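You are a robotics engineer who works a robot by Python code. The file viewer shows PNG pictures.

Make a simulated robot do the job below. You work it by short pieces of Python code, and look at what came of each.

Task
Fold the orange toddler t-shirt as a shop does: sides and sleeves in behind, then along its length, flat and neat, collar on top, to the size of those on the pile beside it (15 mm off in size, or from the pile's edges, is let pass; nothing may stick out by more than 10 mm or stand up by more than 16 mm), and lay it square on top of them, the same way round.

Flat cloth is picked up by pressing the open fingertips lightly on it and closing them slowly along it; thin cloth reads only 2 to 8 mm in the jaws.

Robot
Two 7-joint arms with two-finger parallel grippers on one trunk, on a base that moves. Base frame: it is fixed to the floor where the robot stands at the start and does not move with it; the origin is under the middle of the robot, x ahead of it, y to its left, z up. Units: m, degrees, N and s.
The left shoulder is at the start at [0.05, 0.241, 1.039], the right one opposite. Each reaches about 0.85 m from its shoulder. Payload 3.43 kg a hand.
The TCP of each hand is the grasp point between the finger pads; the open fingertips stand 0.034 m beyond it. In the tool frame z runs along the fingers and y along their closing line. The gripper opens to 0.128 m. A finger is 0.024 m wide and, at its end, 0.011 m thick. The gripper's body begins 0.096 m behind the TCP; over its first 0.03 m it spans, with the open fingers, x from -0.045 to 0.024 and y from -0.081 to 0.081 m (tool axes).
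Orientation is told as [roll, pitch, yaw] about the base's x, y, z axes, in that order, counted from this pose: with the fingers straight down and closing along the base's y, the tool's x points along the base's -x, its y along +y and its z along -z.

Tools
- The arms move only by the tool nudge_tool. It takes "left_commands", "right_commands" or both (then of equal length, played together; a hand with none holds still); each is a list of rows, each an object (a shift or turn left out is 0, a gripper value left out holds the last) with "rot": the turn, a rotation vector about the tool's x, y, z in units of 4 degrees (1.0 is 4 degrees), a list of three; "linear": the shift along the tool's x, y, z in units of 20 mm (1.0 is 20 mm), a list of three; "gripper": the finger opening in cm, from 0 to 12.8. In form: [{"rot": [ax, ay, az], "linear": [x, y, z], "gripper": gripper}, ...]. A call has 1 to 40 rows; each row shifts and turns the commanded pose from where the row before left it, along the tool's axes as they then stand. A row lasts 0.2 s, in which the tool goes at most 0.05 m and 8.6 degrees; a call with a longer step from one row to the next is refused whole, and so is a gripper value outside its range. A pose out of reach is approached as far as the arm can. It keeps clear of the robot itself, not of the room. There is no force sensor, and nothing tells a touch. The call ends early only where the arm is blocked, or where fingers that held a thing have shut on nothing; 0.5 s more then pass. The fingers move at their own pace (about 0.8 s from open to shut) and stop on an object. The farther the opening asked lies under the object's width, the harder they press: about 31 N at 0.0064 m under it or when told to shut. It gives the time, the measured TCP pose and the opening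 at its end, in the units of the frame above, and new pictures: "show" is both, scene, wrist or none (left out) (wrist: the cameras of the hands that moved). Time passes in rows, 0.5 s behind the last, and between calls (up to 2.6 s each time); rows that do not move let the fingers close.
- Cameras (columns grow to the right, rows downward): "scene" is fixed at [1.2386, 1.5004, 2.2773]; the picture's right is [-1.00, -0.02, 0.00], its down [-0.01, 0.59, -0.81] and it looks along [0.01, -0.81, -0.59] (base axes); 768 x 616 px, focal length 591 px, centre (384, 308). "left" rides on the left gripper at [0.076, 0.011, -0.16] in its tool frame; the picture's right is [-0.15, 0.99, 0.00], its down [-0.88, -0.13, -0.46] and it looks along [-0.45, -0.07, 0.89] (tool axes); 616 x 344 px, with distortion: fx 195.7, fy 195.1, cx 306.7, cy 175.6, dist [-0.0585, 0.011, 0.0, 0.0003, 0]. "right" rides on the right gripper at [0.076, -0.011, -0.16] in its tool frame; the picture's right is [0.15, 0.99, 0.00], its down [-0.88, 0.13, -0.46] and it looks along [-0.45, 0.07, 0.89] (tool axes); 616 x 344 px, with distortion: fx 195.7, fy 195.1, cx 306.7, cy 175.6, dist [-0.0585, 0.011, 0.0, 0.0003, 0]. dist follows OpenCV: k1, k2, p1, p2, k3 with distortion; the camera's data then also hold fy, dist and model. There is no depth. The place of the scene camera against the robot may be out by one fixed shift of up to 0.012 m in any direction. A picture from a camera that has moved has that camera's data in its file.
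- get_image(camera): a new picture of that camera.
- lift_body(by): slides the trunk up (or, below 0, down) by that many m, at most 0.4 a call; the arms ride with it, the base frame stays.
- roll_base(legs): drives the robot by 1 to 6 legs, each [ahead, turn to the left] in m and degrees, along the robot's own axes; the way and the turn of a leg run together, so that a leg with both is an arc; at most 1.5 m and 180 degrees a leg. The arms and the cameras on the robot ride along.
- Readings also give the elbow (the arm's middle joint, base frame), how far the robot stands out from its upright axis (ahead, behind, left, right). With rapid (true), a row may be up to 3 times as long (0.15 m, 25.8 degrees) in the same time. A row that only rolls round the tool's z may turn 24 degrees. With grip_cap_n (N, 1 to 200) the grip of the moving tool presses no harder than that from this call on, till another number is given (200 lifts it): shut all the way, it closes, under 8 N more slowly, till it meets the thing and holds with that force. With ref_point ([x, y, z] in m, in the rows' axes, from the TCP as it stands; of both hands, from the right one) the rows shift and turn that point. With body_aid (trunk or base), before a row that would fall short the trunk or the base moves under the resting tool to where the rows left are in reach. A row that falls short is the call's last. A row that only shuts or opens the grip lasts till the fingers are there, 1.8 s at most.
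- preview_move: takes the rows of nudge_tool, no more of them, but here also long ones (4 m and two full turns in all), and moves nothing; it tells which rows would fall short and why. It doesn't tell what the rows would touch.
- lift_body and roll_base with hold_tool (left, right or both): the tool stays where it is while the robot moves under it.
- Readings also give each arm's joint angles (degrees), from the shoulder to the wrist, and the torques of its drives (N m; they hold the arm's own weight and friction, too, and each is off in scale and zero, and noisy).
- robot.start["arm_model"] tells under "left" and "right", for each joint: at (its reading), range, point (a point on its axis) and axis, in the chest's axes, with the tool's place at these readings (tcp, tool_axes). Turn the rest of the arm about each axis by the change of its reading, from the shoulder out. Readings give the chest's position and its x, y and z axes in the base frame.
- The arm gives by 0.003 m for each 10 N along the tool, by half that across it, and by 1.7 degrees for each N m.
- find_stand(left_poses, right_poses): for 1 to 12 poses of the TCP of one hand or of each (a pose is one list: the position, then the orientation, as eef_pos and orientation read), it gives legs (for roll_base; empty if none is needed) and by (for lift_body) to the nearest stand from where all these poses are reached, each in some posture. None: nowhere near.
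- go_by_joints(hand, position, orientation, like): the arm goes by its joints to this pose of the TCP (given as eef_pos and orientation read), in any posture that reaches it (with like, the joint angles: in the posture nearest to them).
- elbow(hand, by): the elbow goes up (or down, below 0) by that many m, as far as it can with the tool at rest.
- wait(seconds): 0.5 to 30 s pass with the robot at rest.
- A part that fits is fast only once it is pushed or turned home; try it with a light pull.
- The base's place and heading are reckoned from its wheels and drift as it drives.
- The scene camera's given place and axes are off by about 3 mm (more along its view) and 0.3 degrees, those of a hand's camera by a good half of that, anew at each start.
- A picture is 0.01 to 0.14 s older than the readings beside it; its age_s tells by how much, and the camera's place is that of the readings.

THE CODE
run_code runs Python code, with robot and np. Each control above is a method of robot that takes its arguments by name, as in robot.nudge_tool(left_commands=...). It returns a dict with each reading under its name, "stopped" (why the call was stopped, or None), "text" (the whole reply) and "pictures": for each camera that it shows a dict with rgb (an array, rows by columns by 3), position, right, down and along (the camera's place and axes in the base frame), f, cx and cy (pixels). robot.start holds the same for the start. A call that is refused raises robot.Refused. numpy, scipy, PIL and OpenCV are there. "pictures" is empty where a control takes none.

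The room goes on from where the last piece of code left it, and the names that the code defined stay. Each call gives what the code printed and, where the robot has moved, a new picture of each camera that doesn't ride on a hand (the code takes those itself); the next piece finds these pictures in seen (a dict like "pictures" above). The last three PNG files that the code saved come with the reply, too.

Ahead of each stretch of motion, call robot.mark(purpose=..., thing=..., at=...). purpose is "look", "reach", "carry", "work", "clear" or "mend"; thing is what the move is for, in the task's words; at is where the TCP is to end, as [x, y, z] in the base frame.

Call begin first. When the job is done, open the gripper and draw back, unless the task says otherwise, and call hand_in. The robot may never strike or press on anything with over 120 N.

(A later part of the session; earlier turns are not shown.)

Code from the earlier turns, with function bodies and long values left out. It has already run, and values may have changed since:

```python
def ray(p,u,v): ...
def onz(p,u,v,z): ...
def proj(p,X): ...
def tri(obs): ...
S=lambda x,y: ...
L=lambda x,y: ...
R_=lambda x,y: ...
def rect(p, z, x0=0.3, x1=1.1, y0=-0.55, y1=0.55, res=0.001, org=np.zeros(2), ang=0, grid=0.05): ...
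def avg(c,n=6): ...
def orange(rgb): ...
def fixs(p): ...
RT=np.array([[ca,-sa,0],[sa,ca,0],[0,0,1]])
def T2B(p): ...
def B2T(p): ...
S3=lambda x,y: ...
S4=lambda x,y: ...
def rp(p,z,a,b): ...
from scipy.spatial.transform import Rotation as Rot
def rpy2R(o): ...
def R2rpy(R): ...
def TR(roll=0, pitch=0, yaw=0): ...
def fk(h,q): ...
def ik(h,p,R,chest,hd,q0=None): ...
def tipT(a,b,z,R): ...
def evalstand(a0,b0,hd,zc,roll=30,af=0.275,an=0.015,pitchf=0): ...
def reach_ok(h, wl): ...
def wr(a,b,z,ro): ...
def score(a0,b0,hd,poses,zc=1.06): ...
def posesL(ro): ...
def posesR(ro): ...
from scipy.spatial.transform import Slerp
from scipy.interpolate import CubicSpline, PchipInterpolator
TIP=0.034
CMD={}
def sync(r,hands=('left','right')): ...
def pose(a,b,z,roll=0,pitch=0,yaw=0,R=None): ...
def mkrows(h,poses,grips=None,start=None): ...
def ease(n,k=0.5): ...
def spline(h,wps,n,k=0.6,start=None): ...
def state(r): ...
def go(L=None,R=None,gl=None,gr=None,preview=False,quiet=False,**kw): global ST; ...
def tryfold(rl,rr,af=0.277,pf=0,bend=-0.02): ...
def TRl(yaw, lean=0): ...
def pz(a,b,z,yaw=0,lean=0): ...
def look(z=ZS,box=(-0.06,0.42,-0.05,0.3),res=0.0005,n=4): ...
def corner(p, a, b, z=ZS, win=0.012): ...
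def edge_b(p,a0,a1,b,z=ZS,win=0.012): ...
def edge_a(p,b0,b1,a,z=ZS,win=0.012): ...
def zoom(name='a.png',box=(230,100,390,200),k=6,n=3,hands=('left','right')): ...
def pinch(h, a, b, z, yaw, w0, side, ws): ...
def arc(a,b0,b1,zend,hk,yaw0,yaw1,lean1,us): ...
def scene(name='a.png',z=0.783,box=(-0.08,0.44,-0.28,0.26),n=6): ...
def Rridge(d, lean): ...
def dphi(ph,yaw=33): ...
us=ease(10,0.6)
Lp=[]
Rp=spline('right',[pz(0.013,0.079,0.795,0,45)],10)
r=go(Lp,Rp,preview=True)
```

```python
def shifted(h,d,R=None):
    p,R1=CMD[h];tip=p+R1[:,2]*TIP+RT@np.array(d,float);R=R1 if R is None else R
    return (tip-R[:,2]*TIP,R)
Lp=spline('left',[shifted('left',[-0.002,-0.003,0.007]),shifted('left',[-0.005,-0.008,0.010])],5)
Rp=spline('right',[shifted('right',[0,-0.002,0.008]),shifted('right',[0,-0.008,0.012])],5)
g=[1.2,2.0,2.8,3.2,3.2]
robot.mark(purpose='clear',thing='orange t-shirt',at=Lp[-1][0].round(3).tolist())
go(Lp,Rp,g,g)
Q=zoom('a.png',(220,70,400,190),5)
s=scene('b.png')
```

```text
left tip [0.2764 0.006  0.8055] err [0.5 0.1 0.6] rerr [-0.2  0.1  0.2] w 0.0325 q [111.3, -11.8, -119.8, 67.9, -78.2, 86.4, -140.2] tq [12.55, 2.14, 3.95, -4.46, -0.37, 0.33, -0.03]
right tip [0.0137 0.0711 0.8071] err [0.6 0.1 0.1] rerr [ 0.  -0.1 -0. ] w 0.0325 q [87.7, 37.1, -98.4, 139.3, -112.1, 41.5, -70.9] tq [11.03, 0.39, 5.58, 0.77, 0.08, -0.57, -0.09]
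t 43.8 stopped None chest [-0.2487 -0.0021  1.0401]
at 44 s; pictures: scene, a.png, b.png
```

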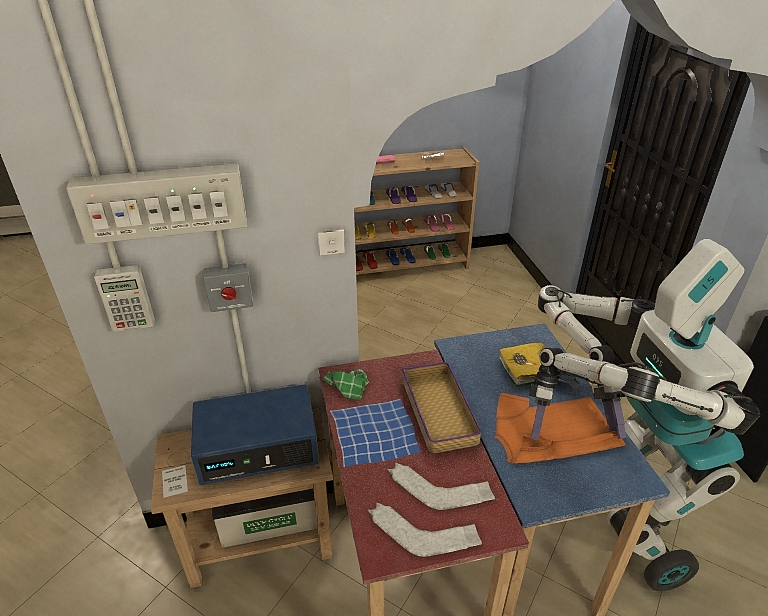

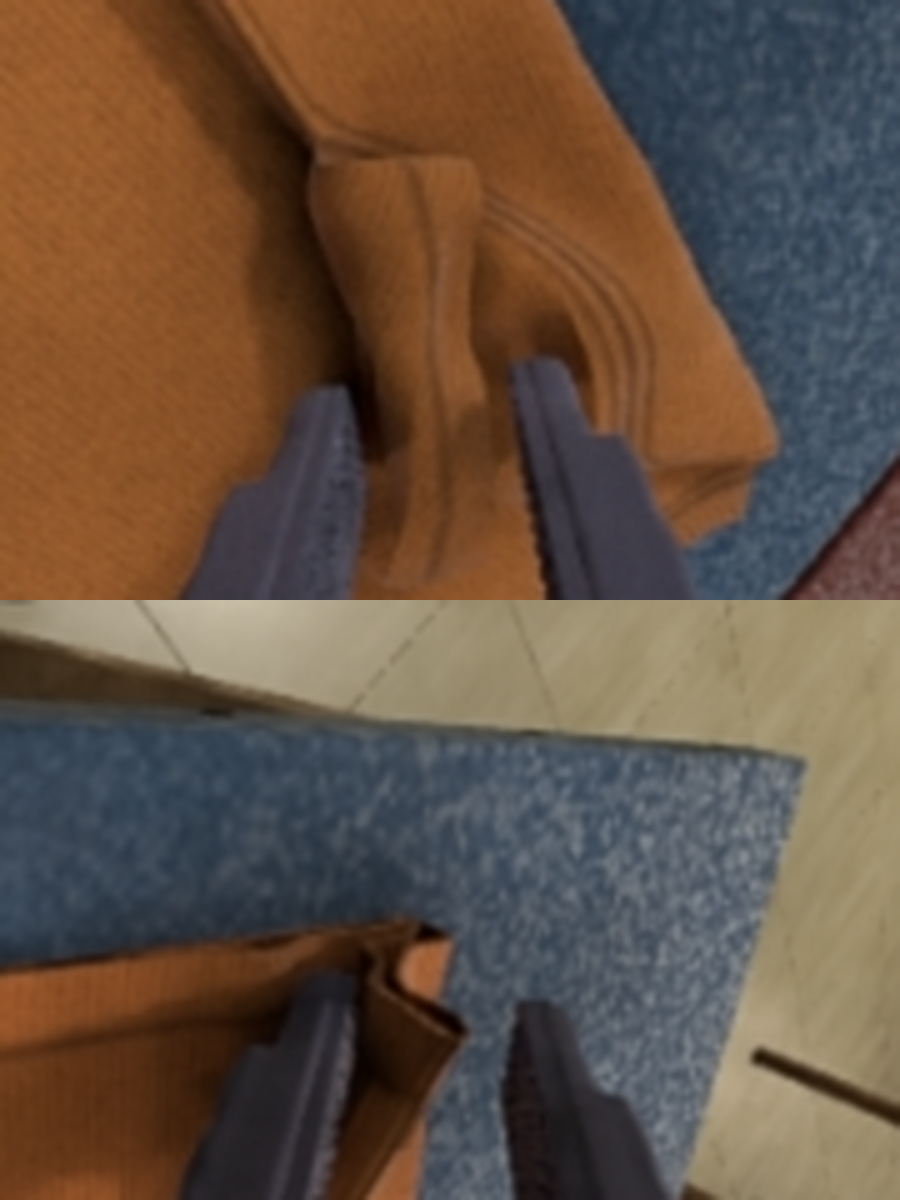

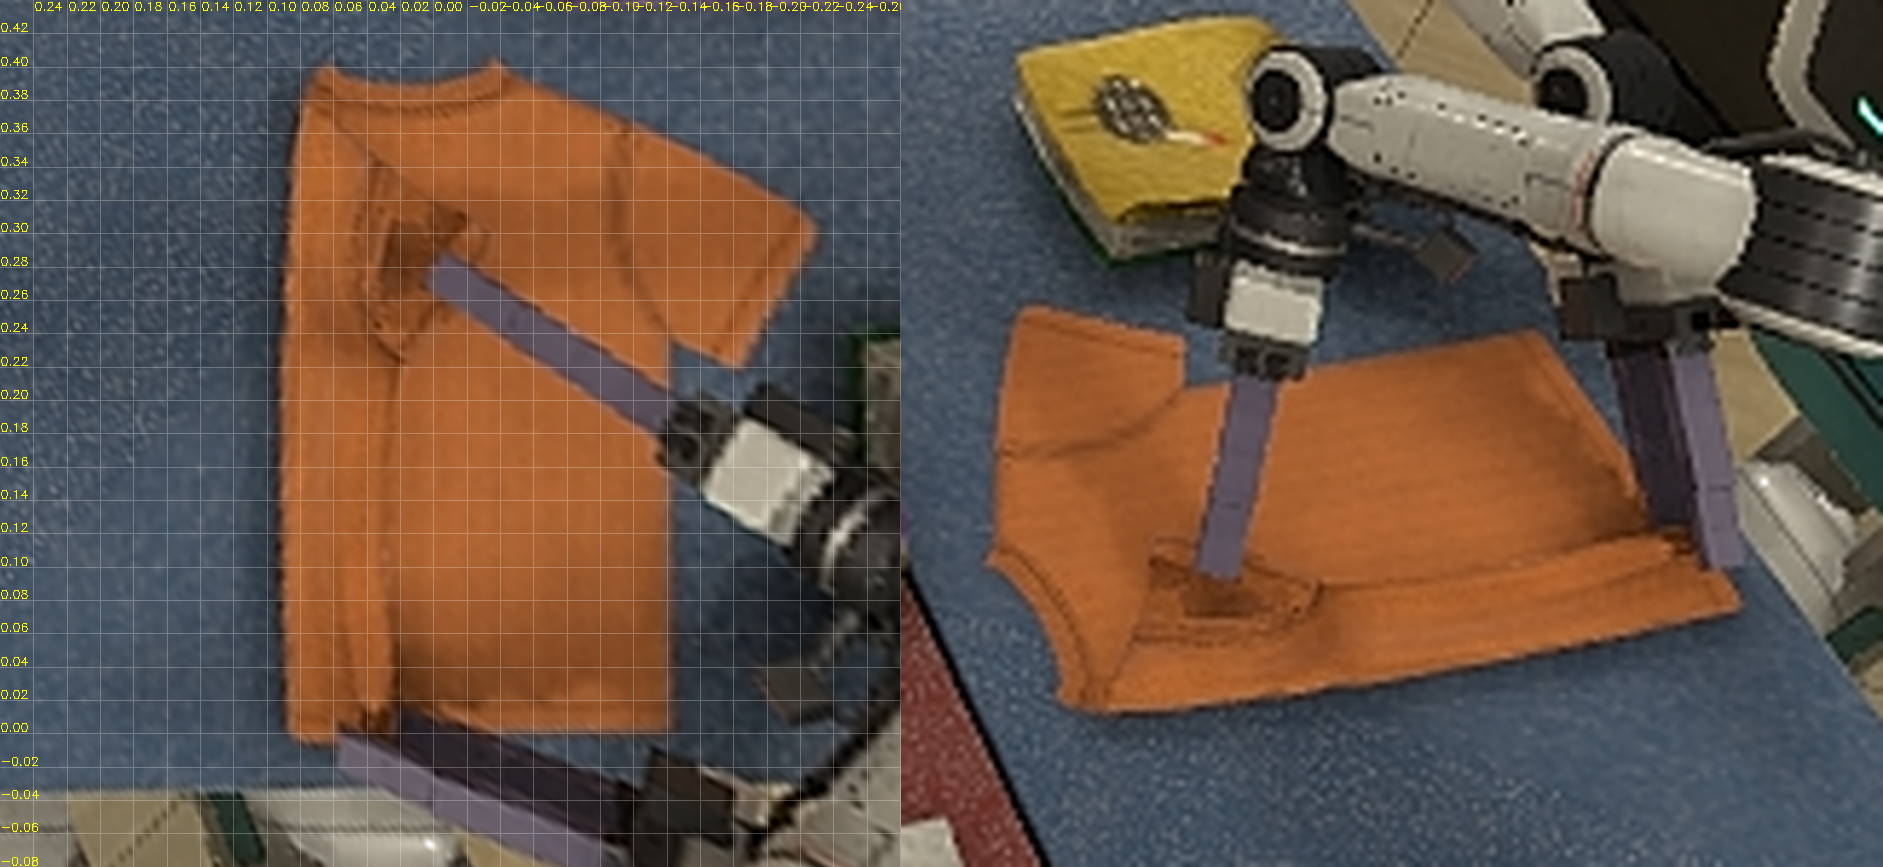

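```python
Lp=spline('left',[pz(0.272,-0.001,0.796,-33,8),pz(0.262,-0.016,0.7915,-33,0),pz(0.236,-0.056,0.790,-33,0),pz(0.225,-0.068,0.83,-30,0)],14,0.3)
Rp=spline('right',[pz(0.014,0.064,0.797,0,15),pz(0.015,0.048,0.791,0,3),pz(0.015,-0.005,0.789,0,0),pz(0.015,-0.025,0.83,0,0)],14,0.3)
r=go(Lp,Rp,preview=True)
if 'every row' in r['text']:
    robot.mark(purpose='work',thing='orange t-shirt: smooth the left flap',at=Lp[-1][0].round(3).tolist())
    go(Lp,Rp)
    Q=look(z=0.783,box=(-0.06,0.42,-0.12,0.2))
    s=scene('b.png')
```

```text
every row is in reach
left tip [ 0.2257 -0.0678  0.8302] err [0.6 0.1 0.2] rerr [ 0.2 -0.1 -0.2] w 0.0325 q [108.8, -3.2, -105.6, 68.7, -66.4, 82.2, -142.3] tq [12.95, 1.37, 5.37, -3.82, 0.16, 0.05, -0.06]
right tip [ 0.0153 -0.0253  0.8301] err [ 0.4 -0.5  0.1] rerr [ 0.2  0.3 -0.1] w 0.0325 q [110.5, 17.0, -93.8, 126.1, -72.5, 80.2, -73.1] tq [11.7, 1.34, 5.49, -2.24, 0.29, 0.27, -0.1]
t 47.1 stopped None chest [-0.2485 -0.002   1.039 ]
at 47 s; pictures: scene, a.png, c.png, b.png
```

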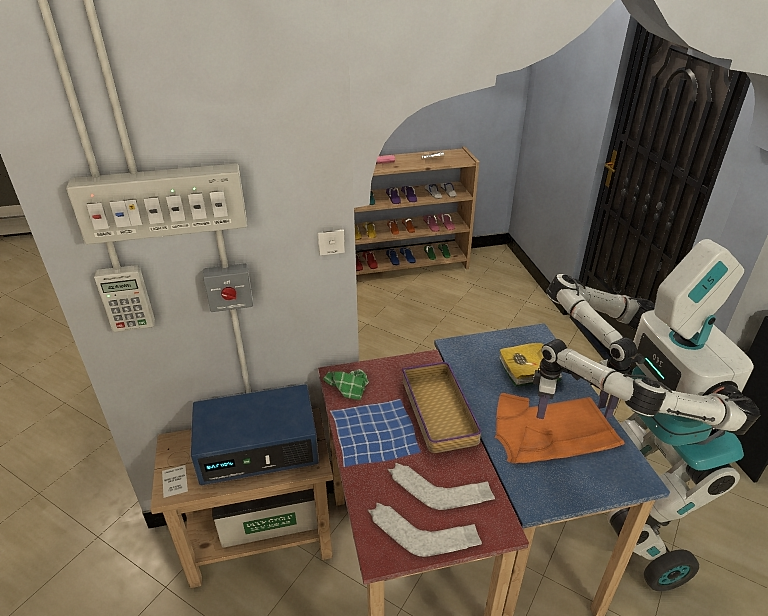

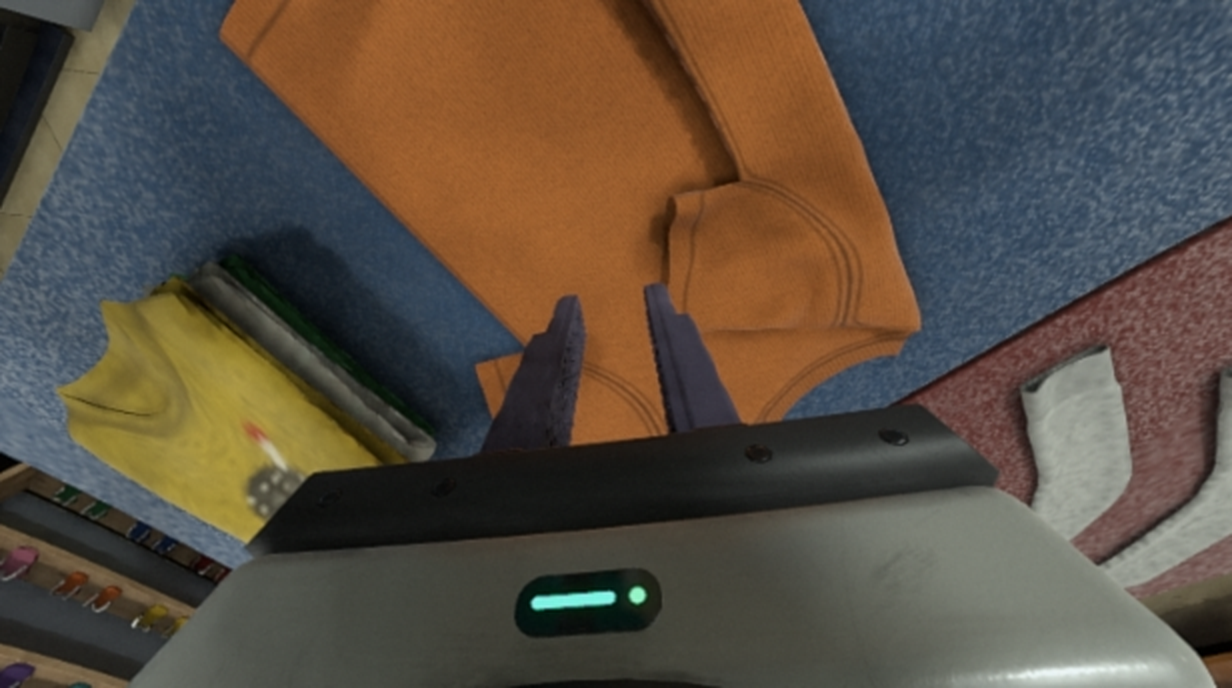

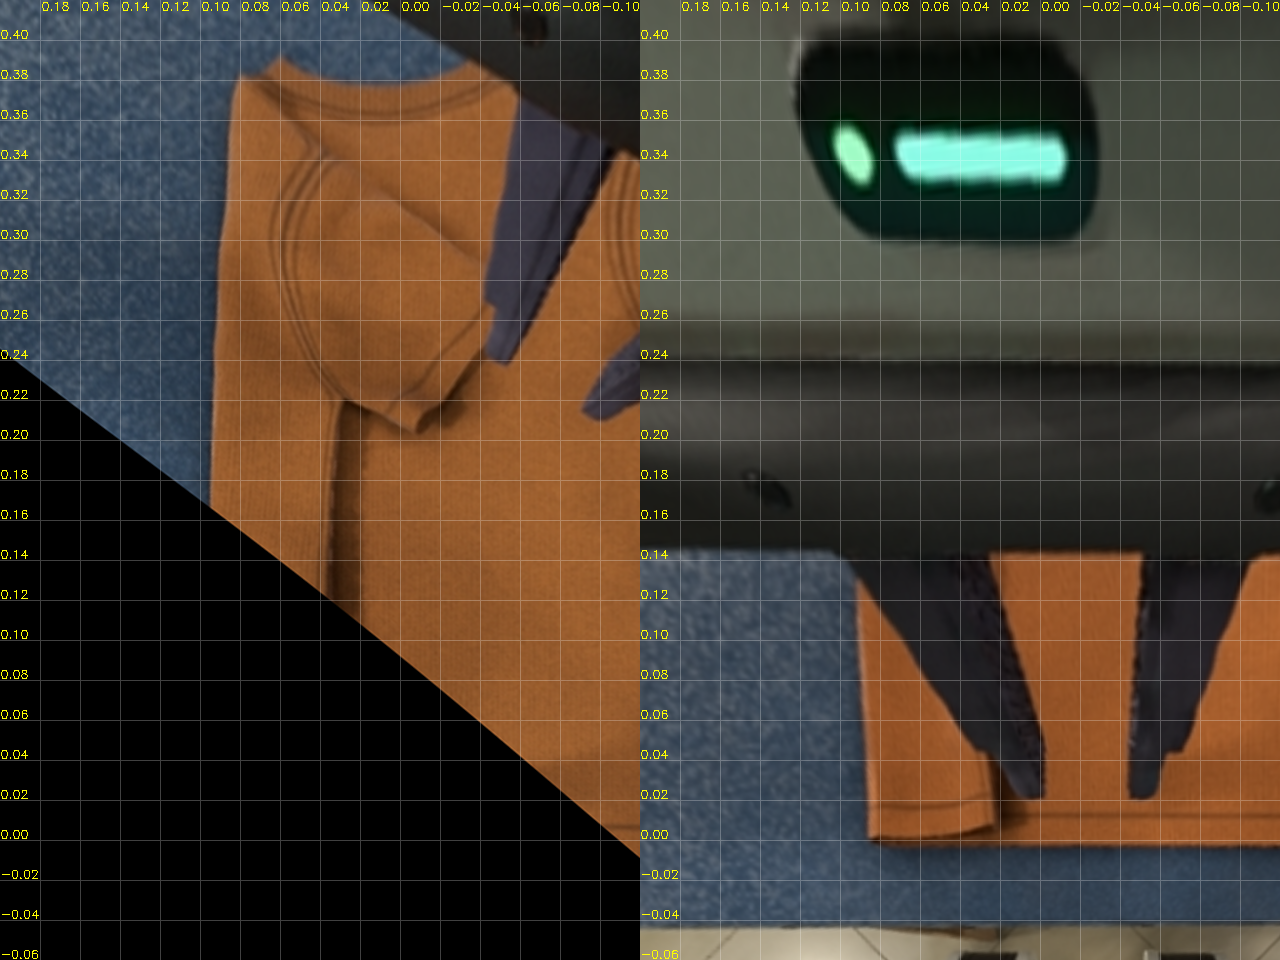

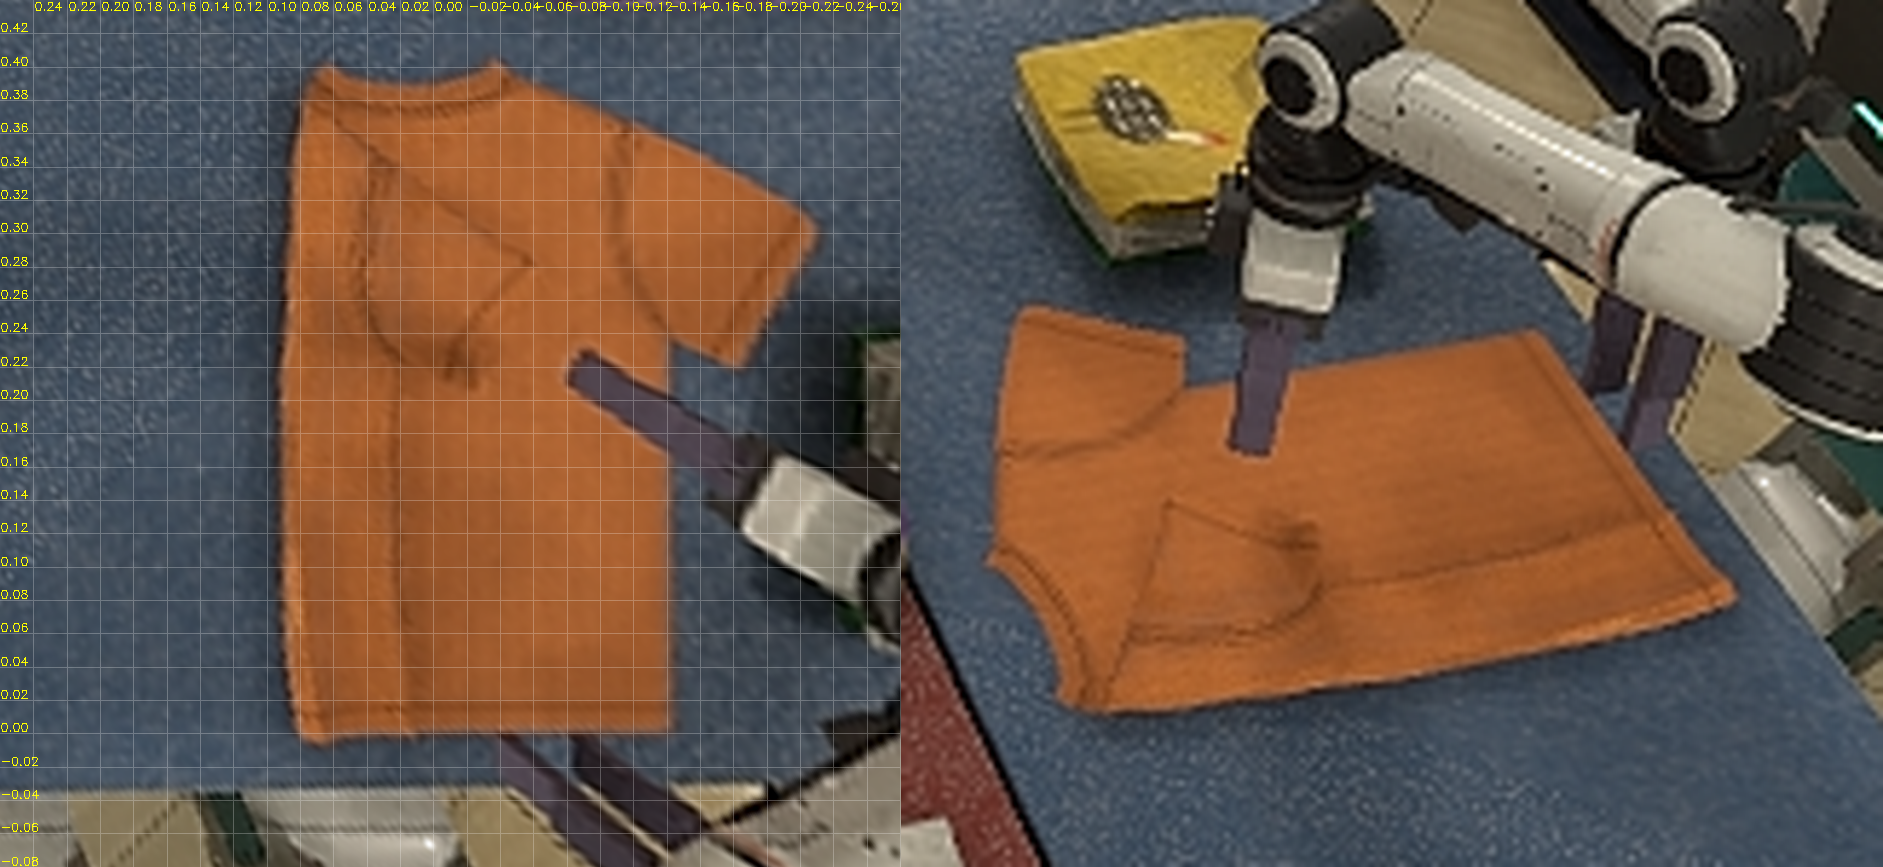

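```python
def timed(h,wps,ts,n,k=0.4):
    W=[CMD[h]]+list(wps);s=np.array([0]+list(ts),float)
    PT=np.array([B2T(w[0]+w[1][:,2]*TIP) for w in W]);Rs=Rot.from_matrix([w[1] for w in W])
    u=np.clip(ease(n,k),0,1)
    pp=PchipInterpolator(s,PT)(u);rr=Slerp(s,Rs)(u).as_matrix()
    return [(T2B(p)-R[:,2]*TIP,R) for p,R in zip(pp,rr)]
def maxstep(h,ps):
    rows=mkrows(h,ps);return max(np.linalg.norm(r['linear'])*0.02 for r in rows).round(3),max(np.linalg.norm(r['rot'])*4 for r in rows).round(1)
Lp=timed('left',[pz(0.21,-0.02,0.855,-20),pz(0.11,0.0,0.86,-5),pz(0.02,-0.05,0.845,0),pz(0.013,-0.123,0.802,0)],[0.25,0.5,0.75,1],16)
Rp=timed('right',[pz(0.025,-0.16,0.875,0),pz(0.13,-0.235,0.885,-12),pz(0.25,-0.205,0.87,-28),pz(0.2716,-0.178,0.802,-33)],[0.25,0.5,0.75,1],16)
print(maxstep('left',Lp),maxstep('right',Rp))
ext=[(pz(0.013,-0.112,0.78),pz(0.279,-0.166,0.78,-33)),(pz(0.013,-0.09,0.80,0,-20),pose(0.278,-0.087,0.864,R=Rridge(dphi(90,-33),-5))),(pz(0.013,-0.08,0.795,0,-40),pose(0.28,-0.02,0.796,R=Rridge(dphi(180,-33),-28)))]
r=go(Lp+[e[0] for e in ext],Rp+[e[1] for e in ext],preview=True)
if 'every row' in r['text']:
    robot.mark(purpose='reach',thing='orange t-shirt, right sleeve and right hem corner',at=Rp[-1][0].round(3).tolist())
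    go(Lp,Rp,[2.6]*16,None)
    Q=look(z=0.780,box=(-0.06,0.42,-0.26,0.12))
```

```text
(np.float64(0.037), np.float64(4.6)) (np.float64(0.046), np.float64(4.9))
every row is in reach
left tip [ 0.0126 -0.1227  0.8015] err [-0.4  0.2 -0.5] rerr [ 0.1  0.  -0. ] w 0.0255 q [121.5, -12.9, -105.0, 100.7, -61.1, 65.1, -76.8] tq [8.49, 4.87, 4.83, -3.75, -0.01, -0.13, 0.04]
right tip [ 0.2722 -0.1788  0.8021] err [ 0.6 -0.9  0.1] rerr [ 0.2 -0.1  0.1] w 0.0325 q [100.7, 33.2, -99.9, 84.9, -80.7, 86.6, -96.6] tq [15.86, 0.63, 6.4, -0.93, 0.26, 0.11, -0.16]
t 50.6 stopped None chest [-0.2487 -0.0021  1.0386]
at 51 s; pictures: scene, a.png, b.png, c.png
```

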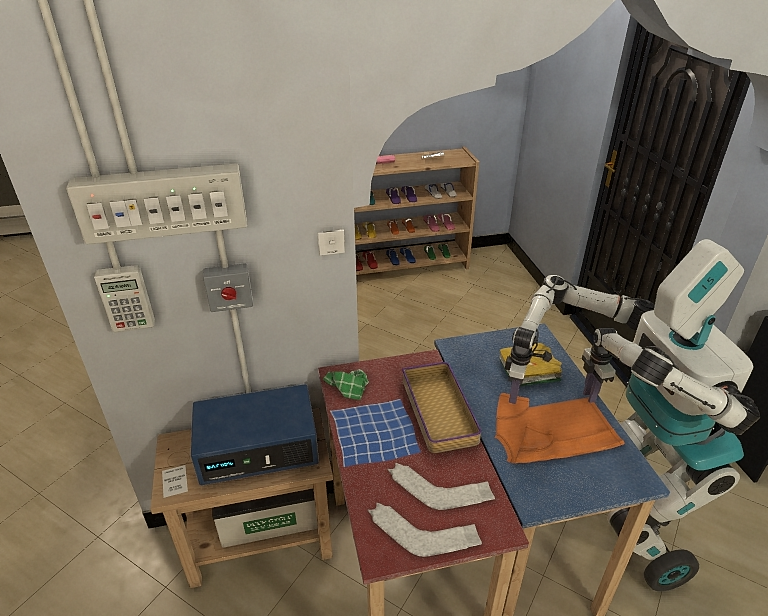

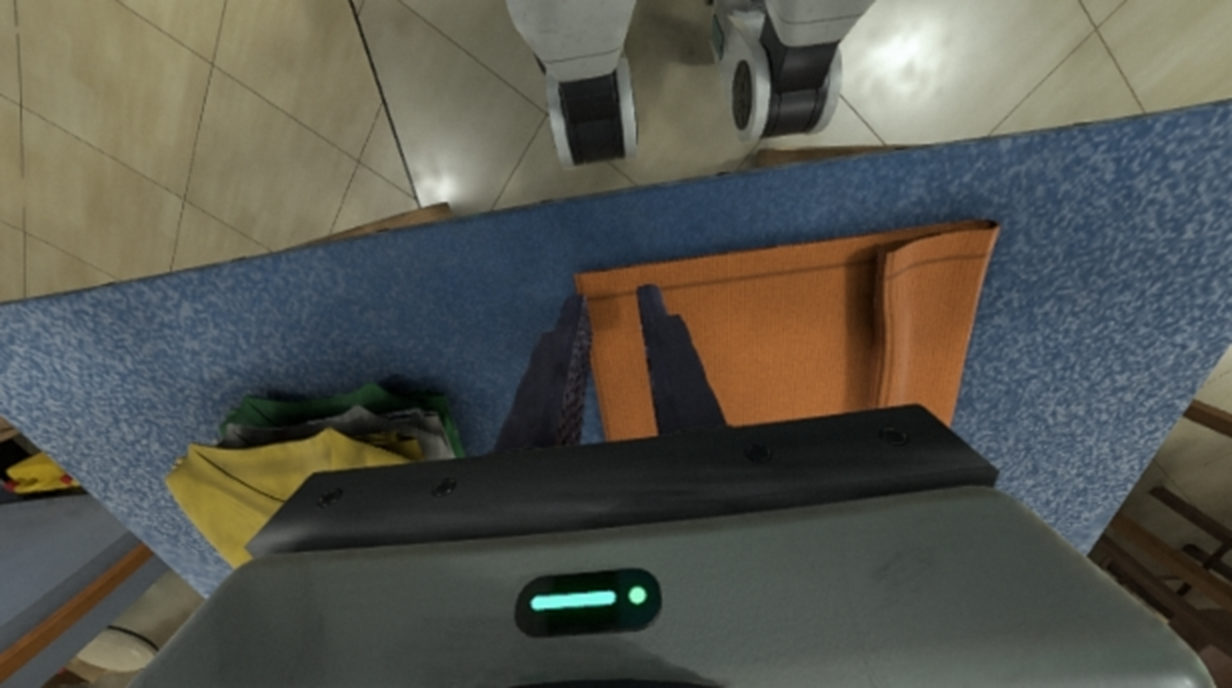

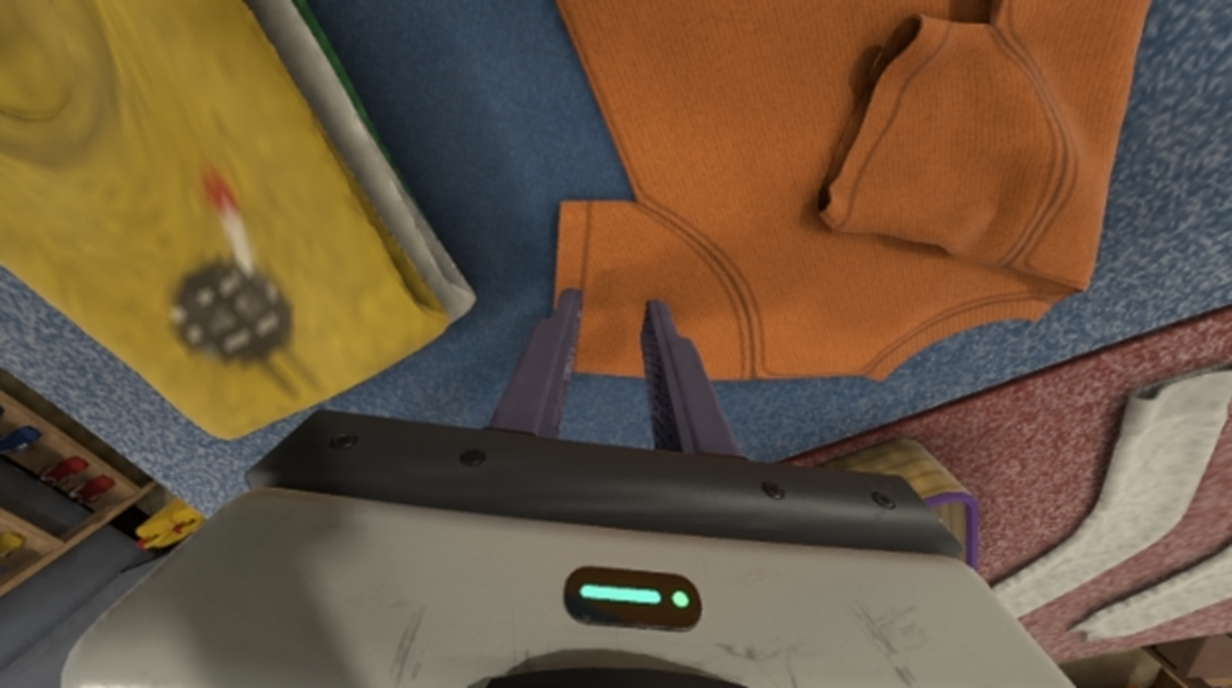

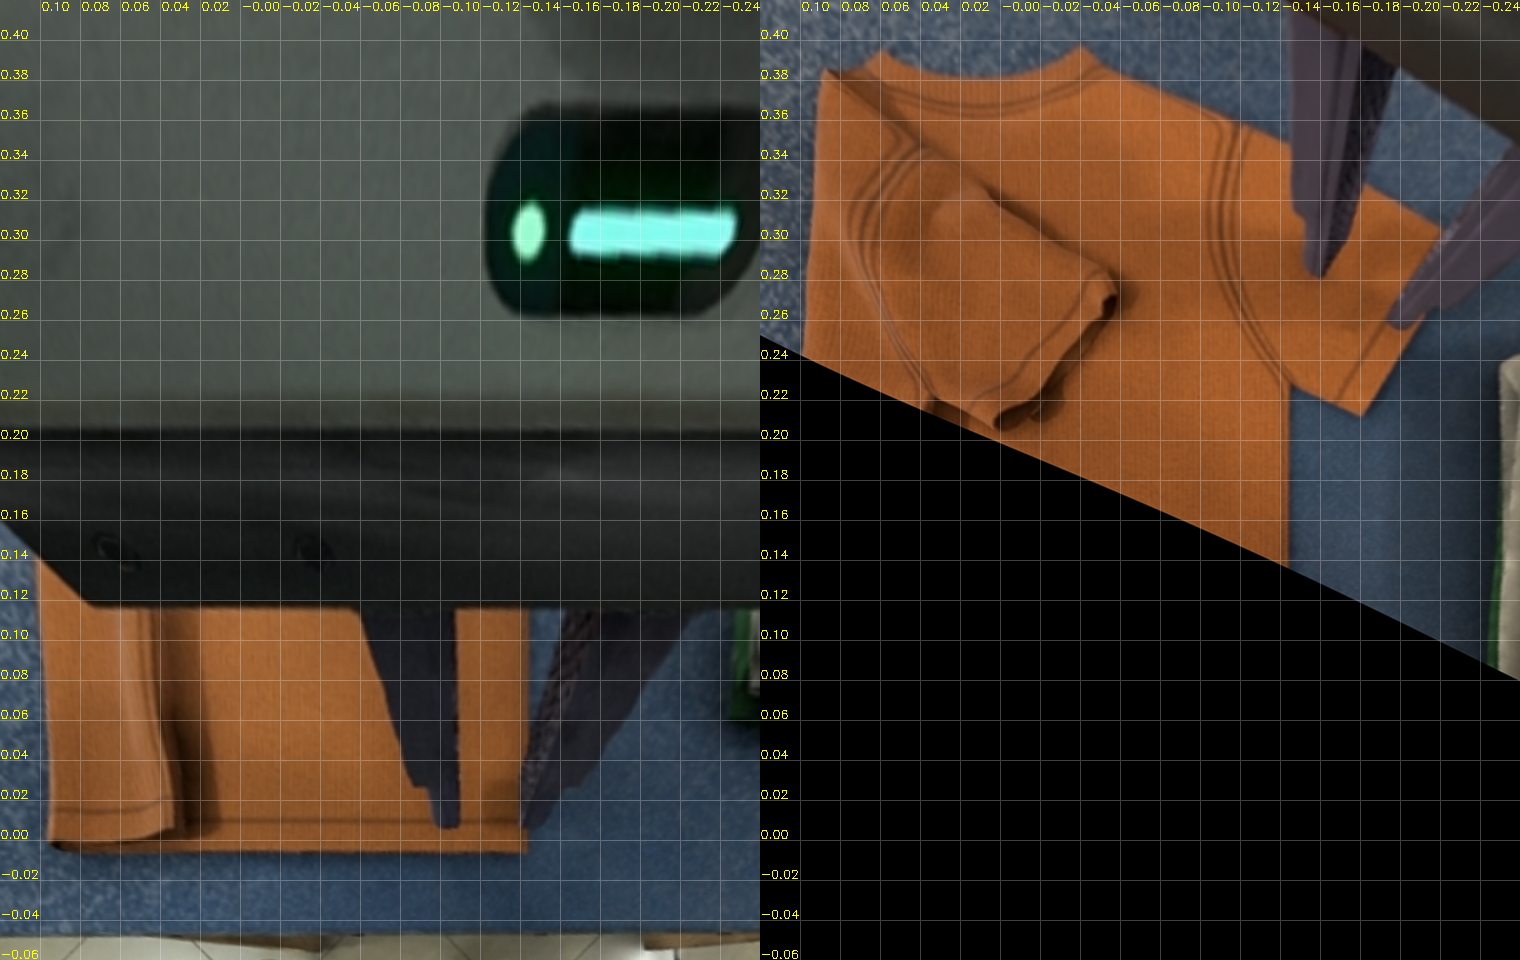

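```python
Lp=spline('left',[pz(0.012,-0.125,0.7802)],5)
Rp=spline('right',[pz(0.268,-0.193,0.792,-33),pz(0.268,-0.193,0.7802,-33)],5)
wl=[2.6,2.3,2.0,1.7,1.3,0.7,0,0,0];wr_=[2.8,2.5,2.1,1.7,1.3,0.7,0,0,0]
robot.mark(purpose='reach',thing='orange t-shirt, right sleeve and right hem corner',at=Rp[-1][0].round(3).tolist())
Lp+=pinch('left',0.012,-0.125,0.7802,0,2.6,-1,wl)
Rp+=pinch('right',0.268,-0.193,0.7802,-33,2.8,-1,wr_)
go(Lp,Rp,[None]*5+wl,[2.8]*5+wr_)
Q=zoom()
s=scene('b.png')
```

```text
left tip [ 0.0119 -0.1157  0.7825] err [-0.2 -1.6  2.3] rerr [-0.1 -0.3 -0. ] w 0.0021 q [121.1, -13.0, -107.8, 103.0, -62.8, 61.5, -75.6] tq [7.44, 3.69, 3.2, -2.97, 0.1, 0.32, -0.02]
right tip [ 0.2749 -0.1838  0.7828] err [ 0.3 -0.8  2.6] rerr [-0.2 -0.2 -0. ] w 0.0036 q [98.7, 33.3, -100.5, 84.4, -82.3, 85.1, -97.2] tq [13.18, -0.51, 4.84, -0.34, 0.35, -0.25, -0.12]
t 53.5 stopped None chest [-0.2493 -0.002   1.0384]
at 54 s; pictures: scene, a.png, b.png
```

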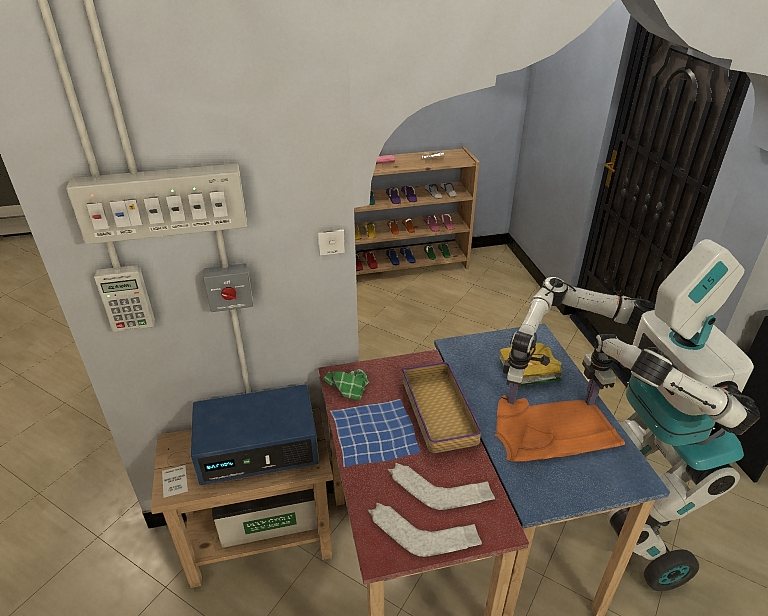

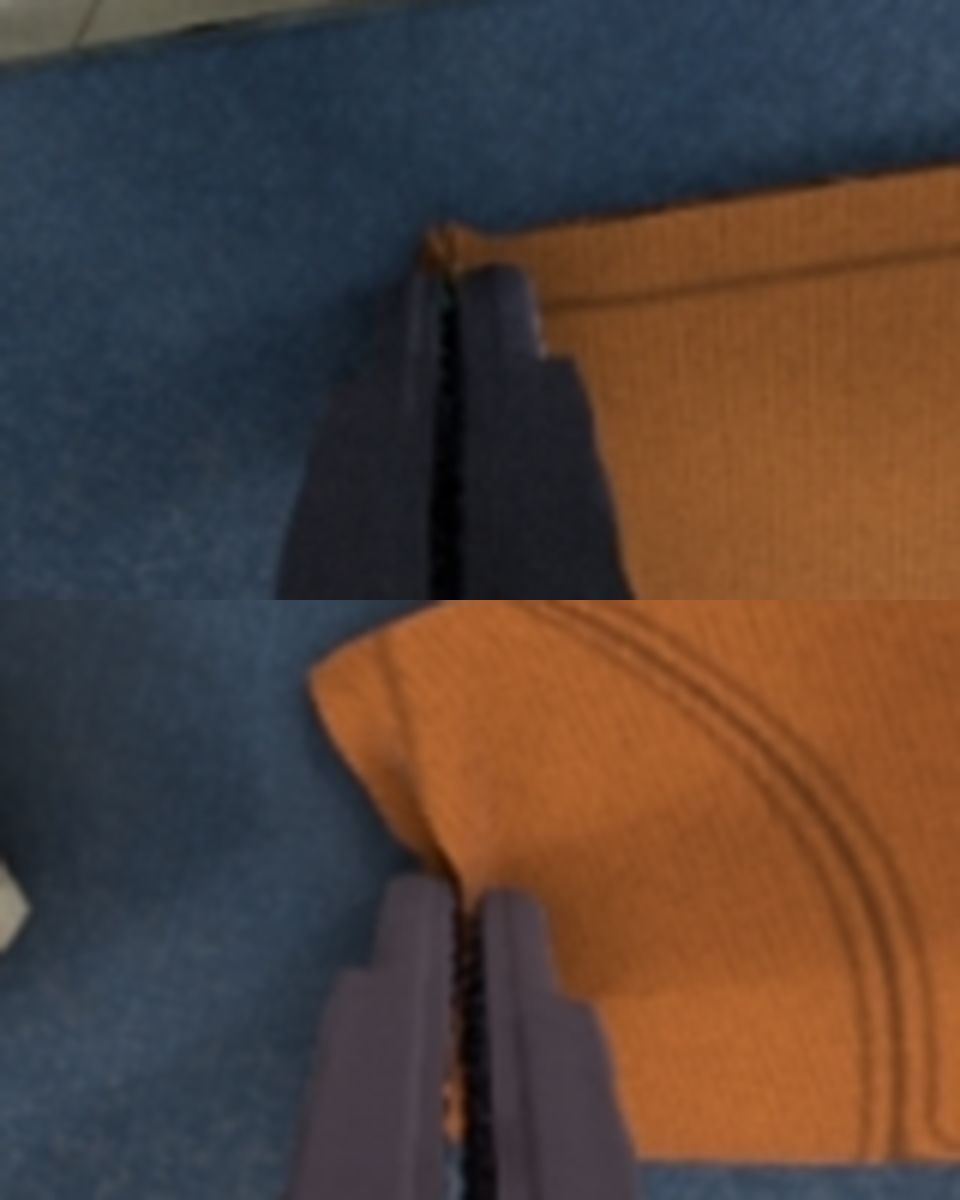

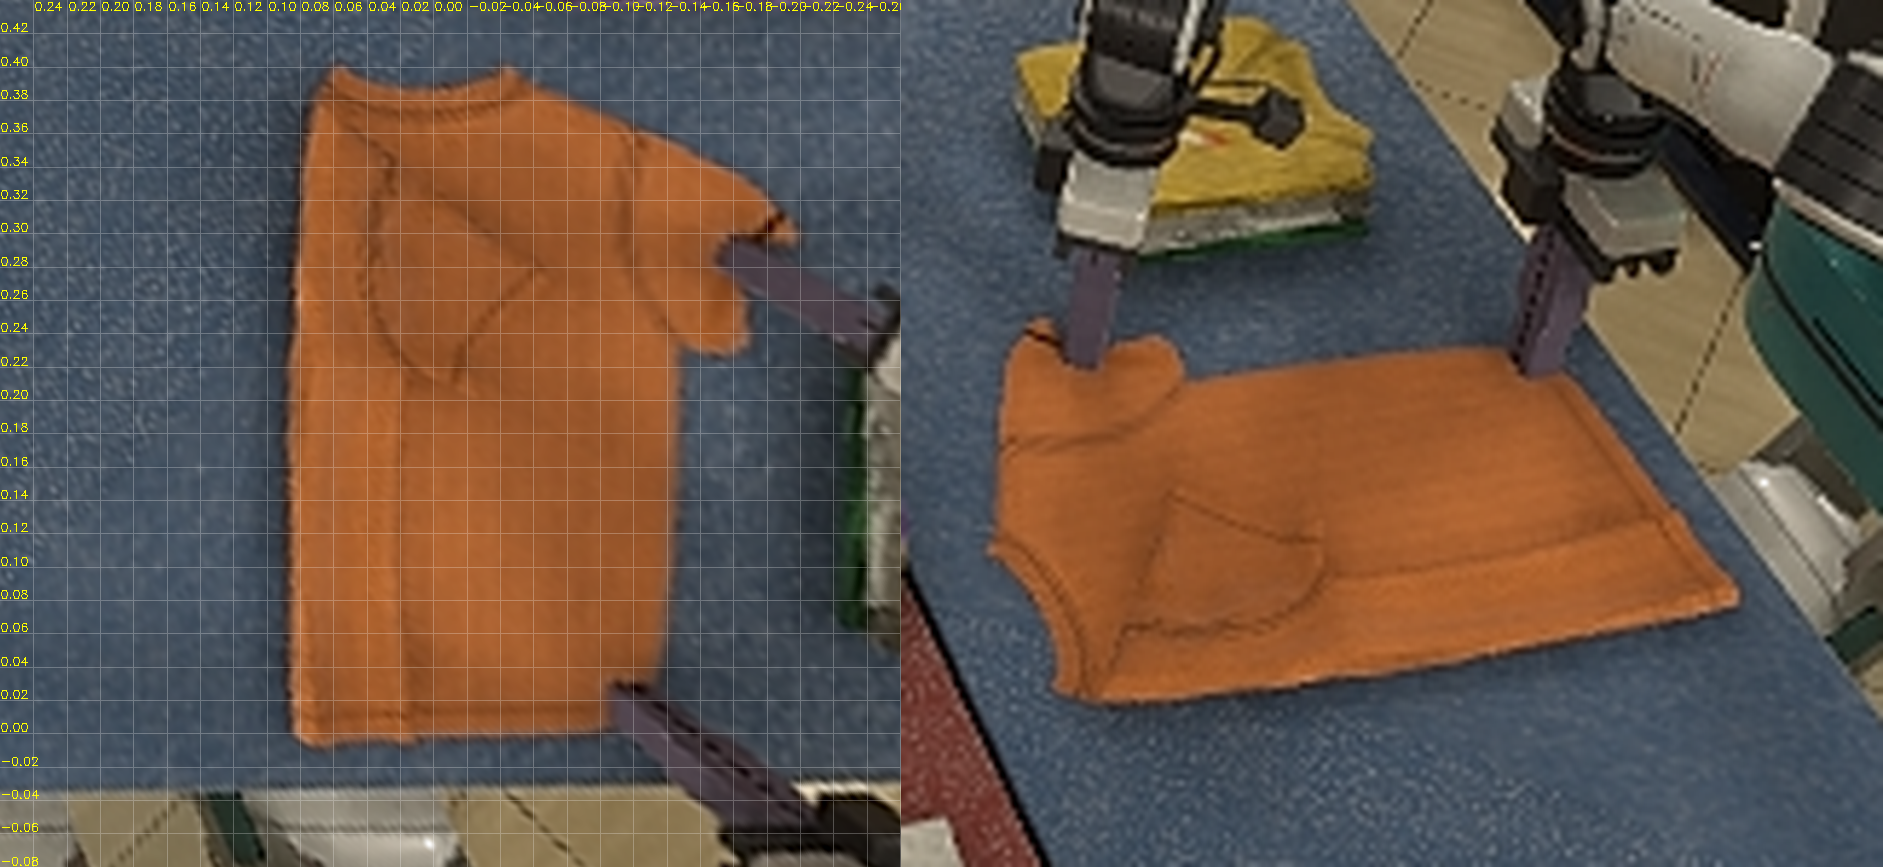

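```python
us=ease(10,0.4);Lp=[];Rp=[]
for u in us:
    ph=90*u;c,s_=np.cos(np.radians(ph)),np.sin(np.radians(ph))
    Rp.append(pose(0.2745,-0.095-0.088*c,0.7825+0.083*(0.6*s_+0.4*(1-c)),R=Rridge(dphi(ph,-33),-5*u)))
    Lp.append(pz(0.012,-0.1145+0.022*u,0.7825+0.016*(0.6*s_+0.4*u),0,-22*u))
print(maxstep('left',Lp),maxstep('right',Rp))
robot.mark(purpose='work',thing='orange t-shirt: fold the right side and sleeve in',at=Rp[-1][0].round(3).tolist())
go(Lp,Rp)
Q=look(z=0.783,box=(-0.06,0.42,-0.18,0.12))
s=scene('b.png')
```

```text
(np.float64(0.005), np.float64(2.7)) (np.float64(0.017), np.float64(6.1))
left tip [ 0.0116 -0.0926  0.7983] err [-0.3 -0.1 -0.2] rerr [-0.   0.2  0.1] w 0.0018 q [122.5, 8.0, -112.6, 126.2, -80.7, 37.9, -66.8] tq [8.12, 2.29, 5.1, -3.38, 0.08, -0.41, -0.05]
right tip [ 0.2746 -0.0953  0.8661] err [-0.  -0.4  0.6] rerr [ 0.3 -0.1 -0.2] w 0.0036 q [111.8, 26.0, -103.7, 112.4, -107.0, 81.7, -90.4] tq [13.81, 0.64, 6.41, -2.39, -0.31, 0.23, -0.16]
t 56.0 stopped None chest [-0.2485 -0.002   1.0391]
at 56 s; pictures: scene, a.png, c.png, b.png
```

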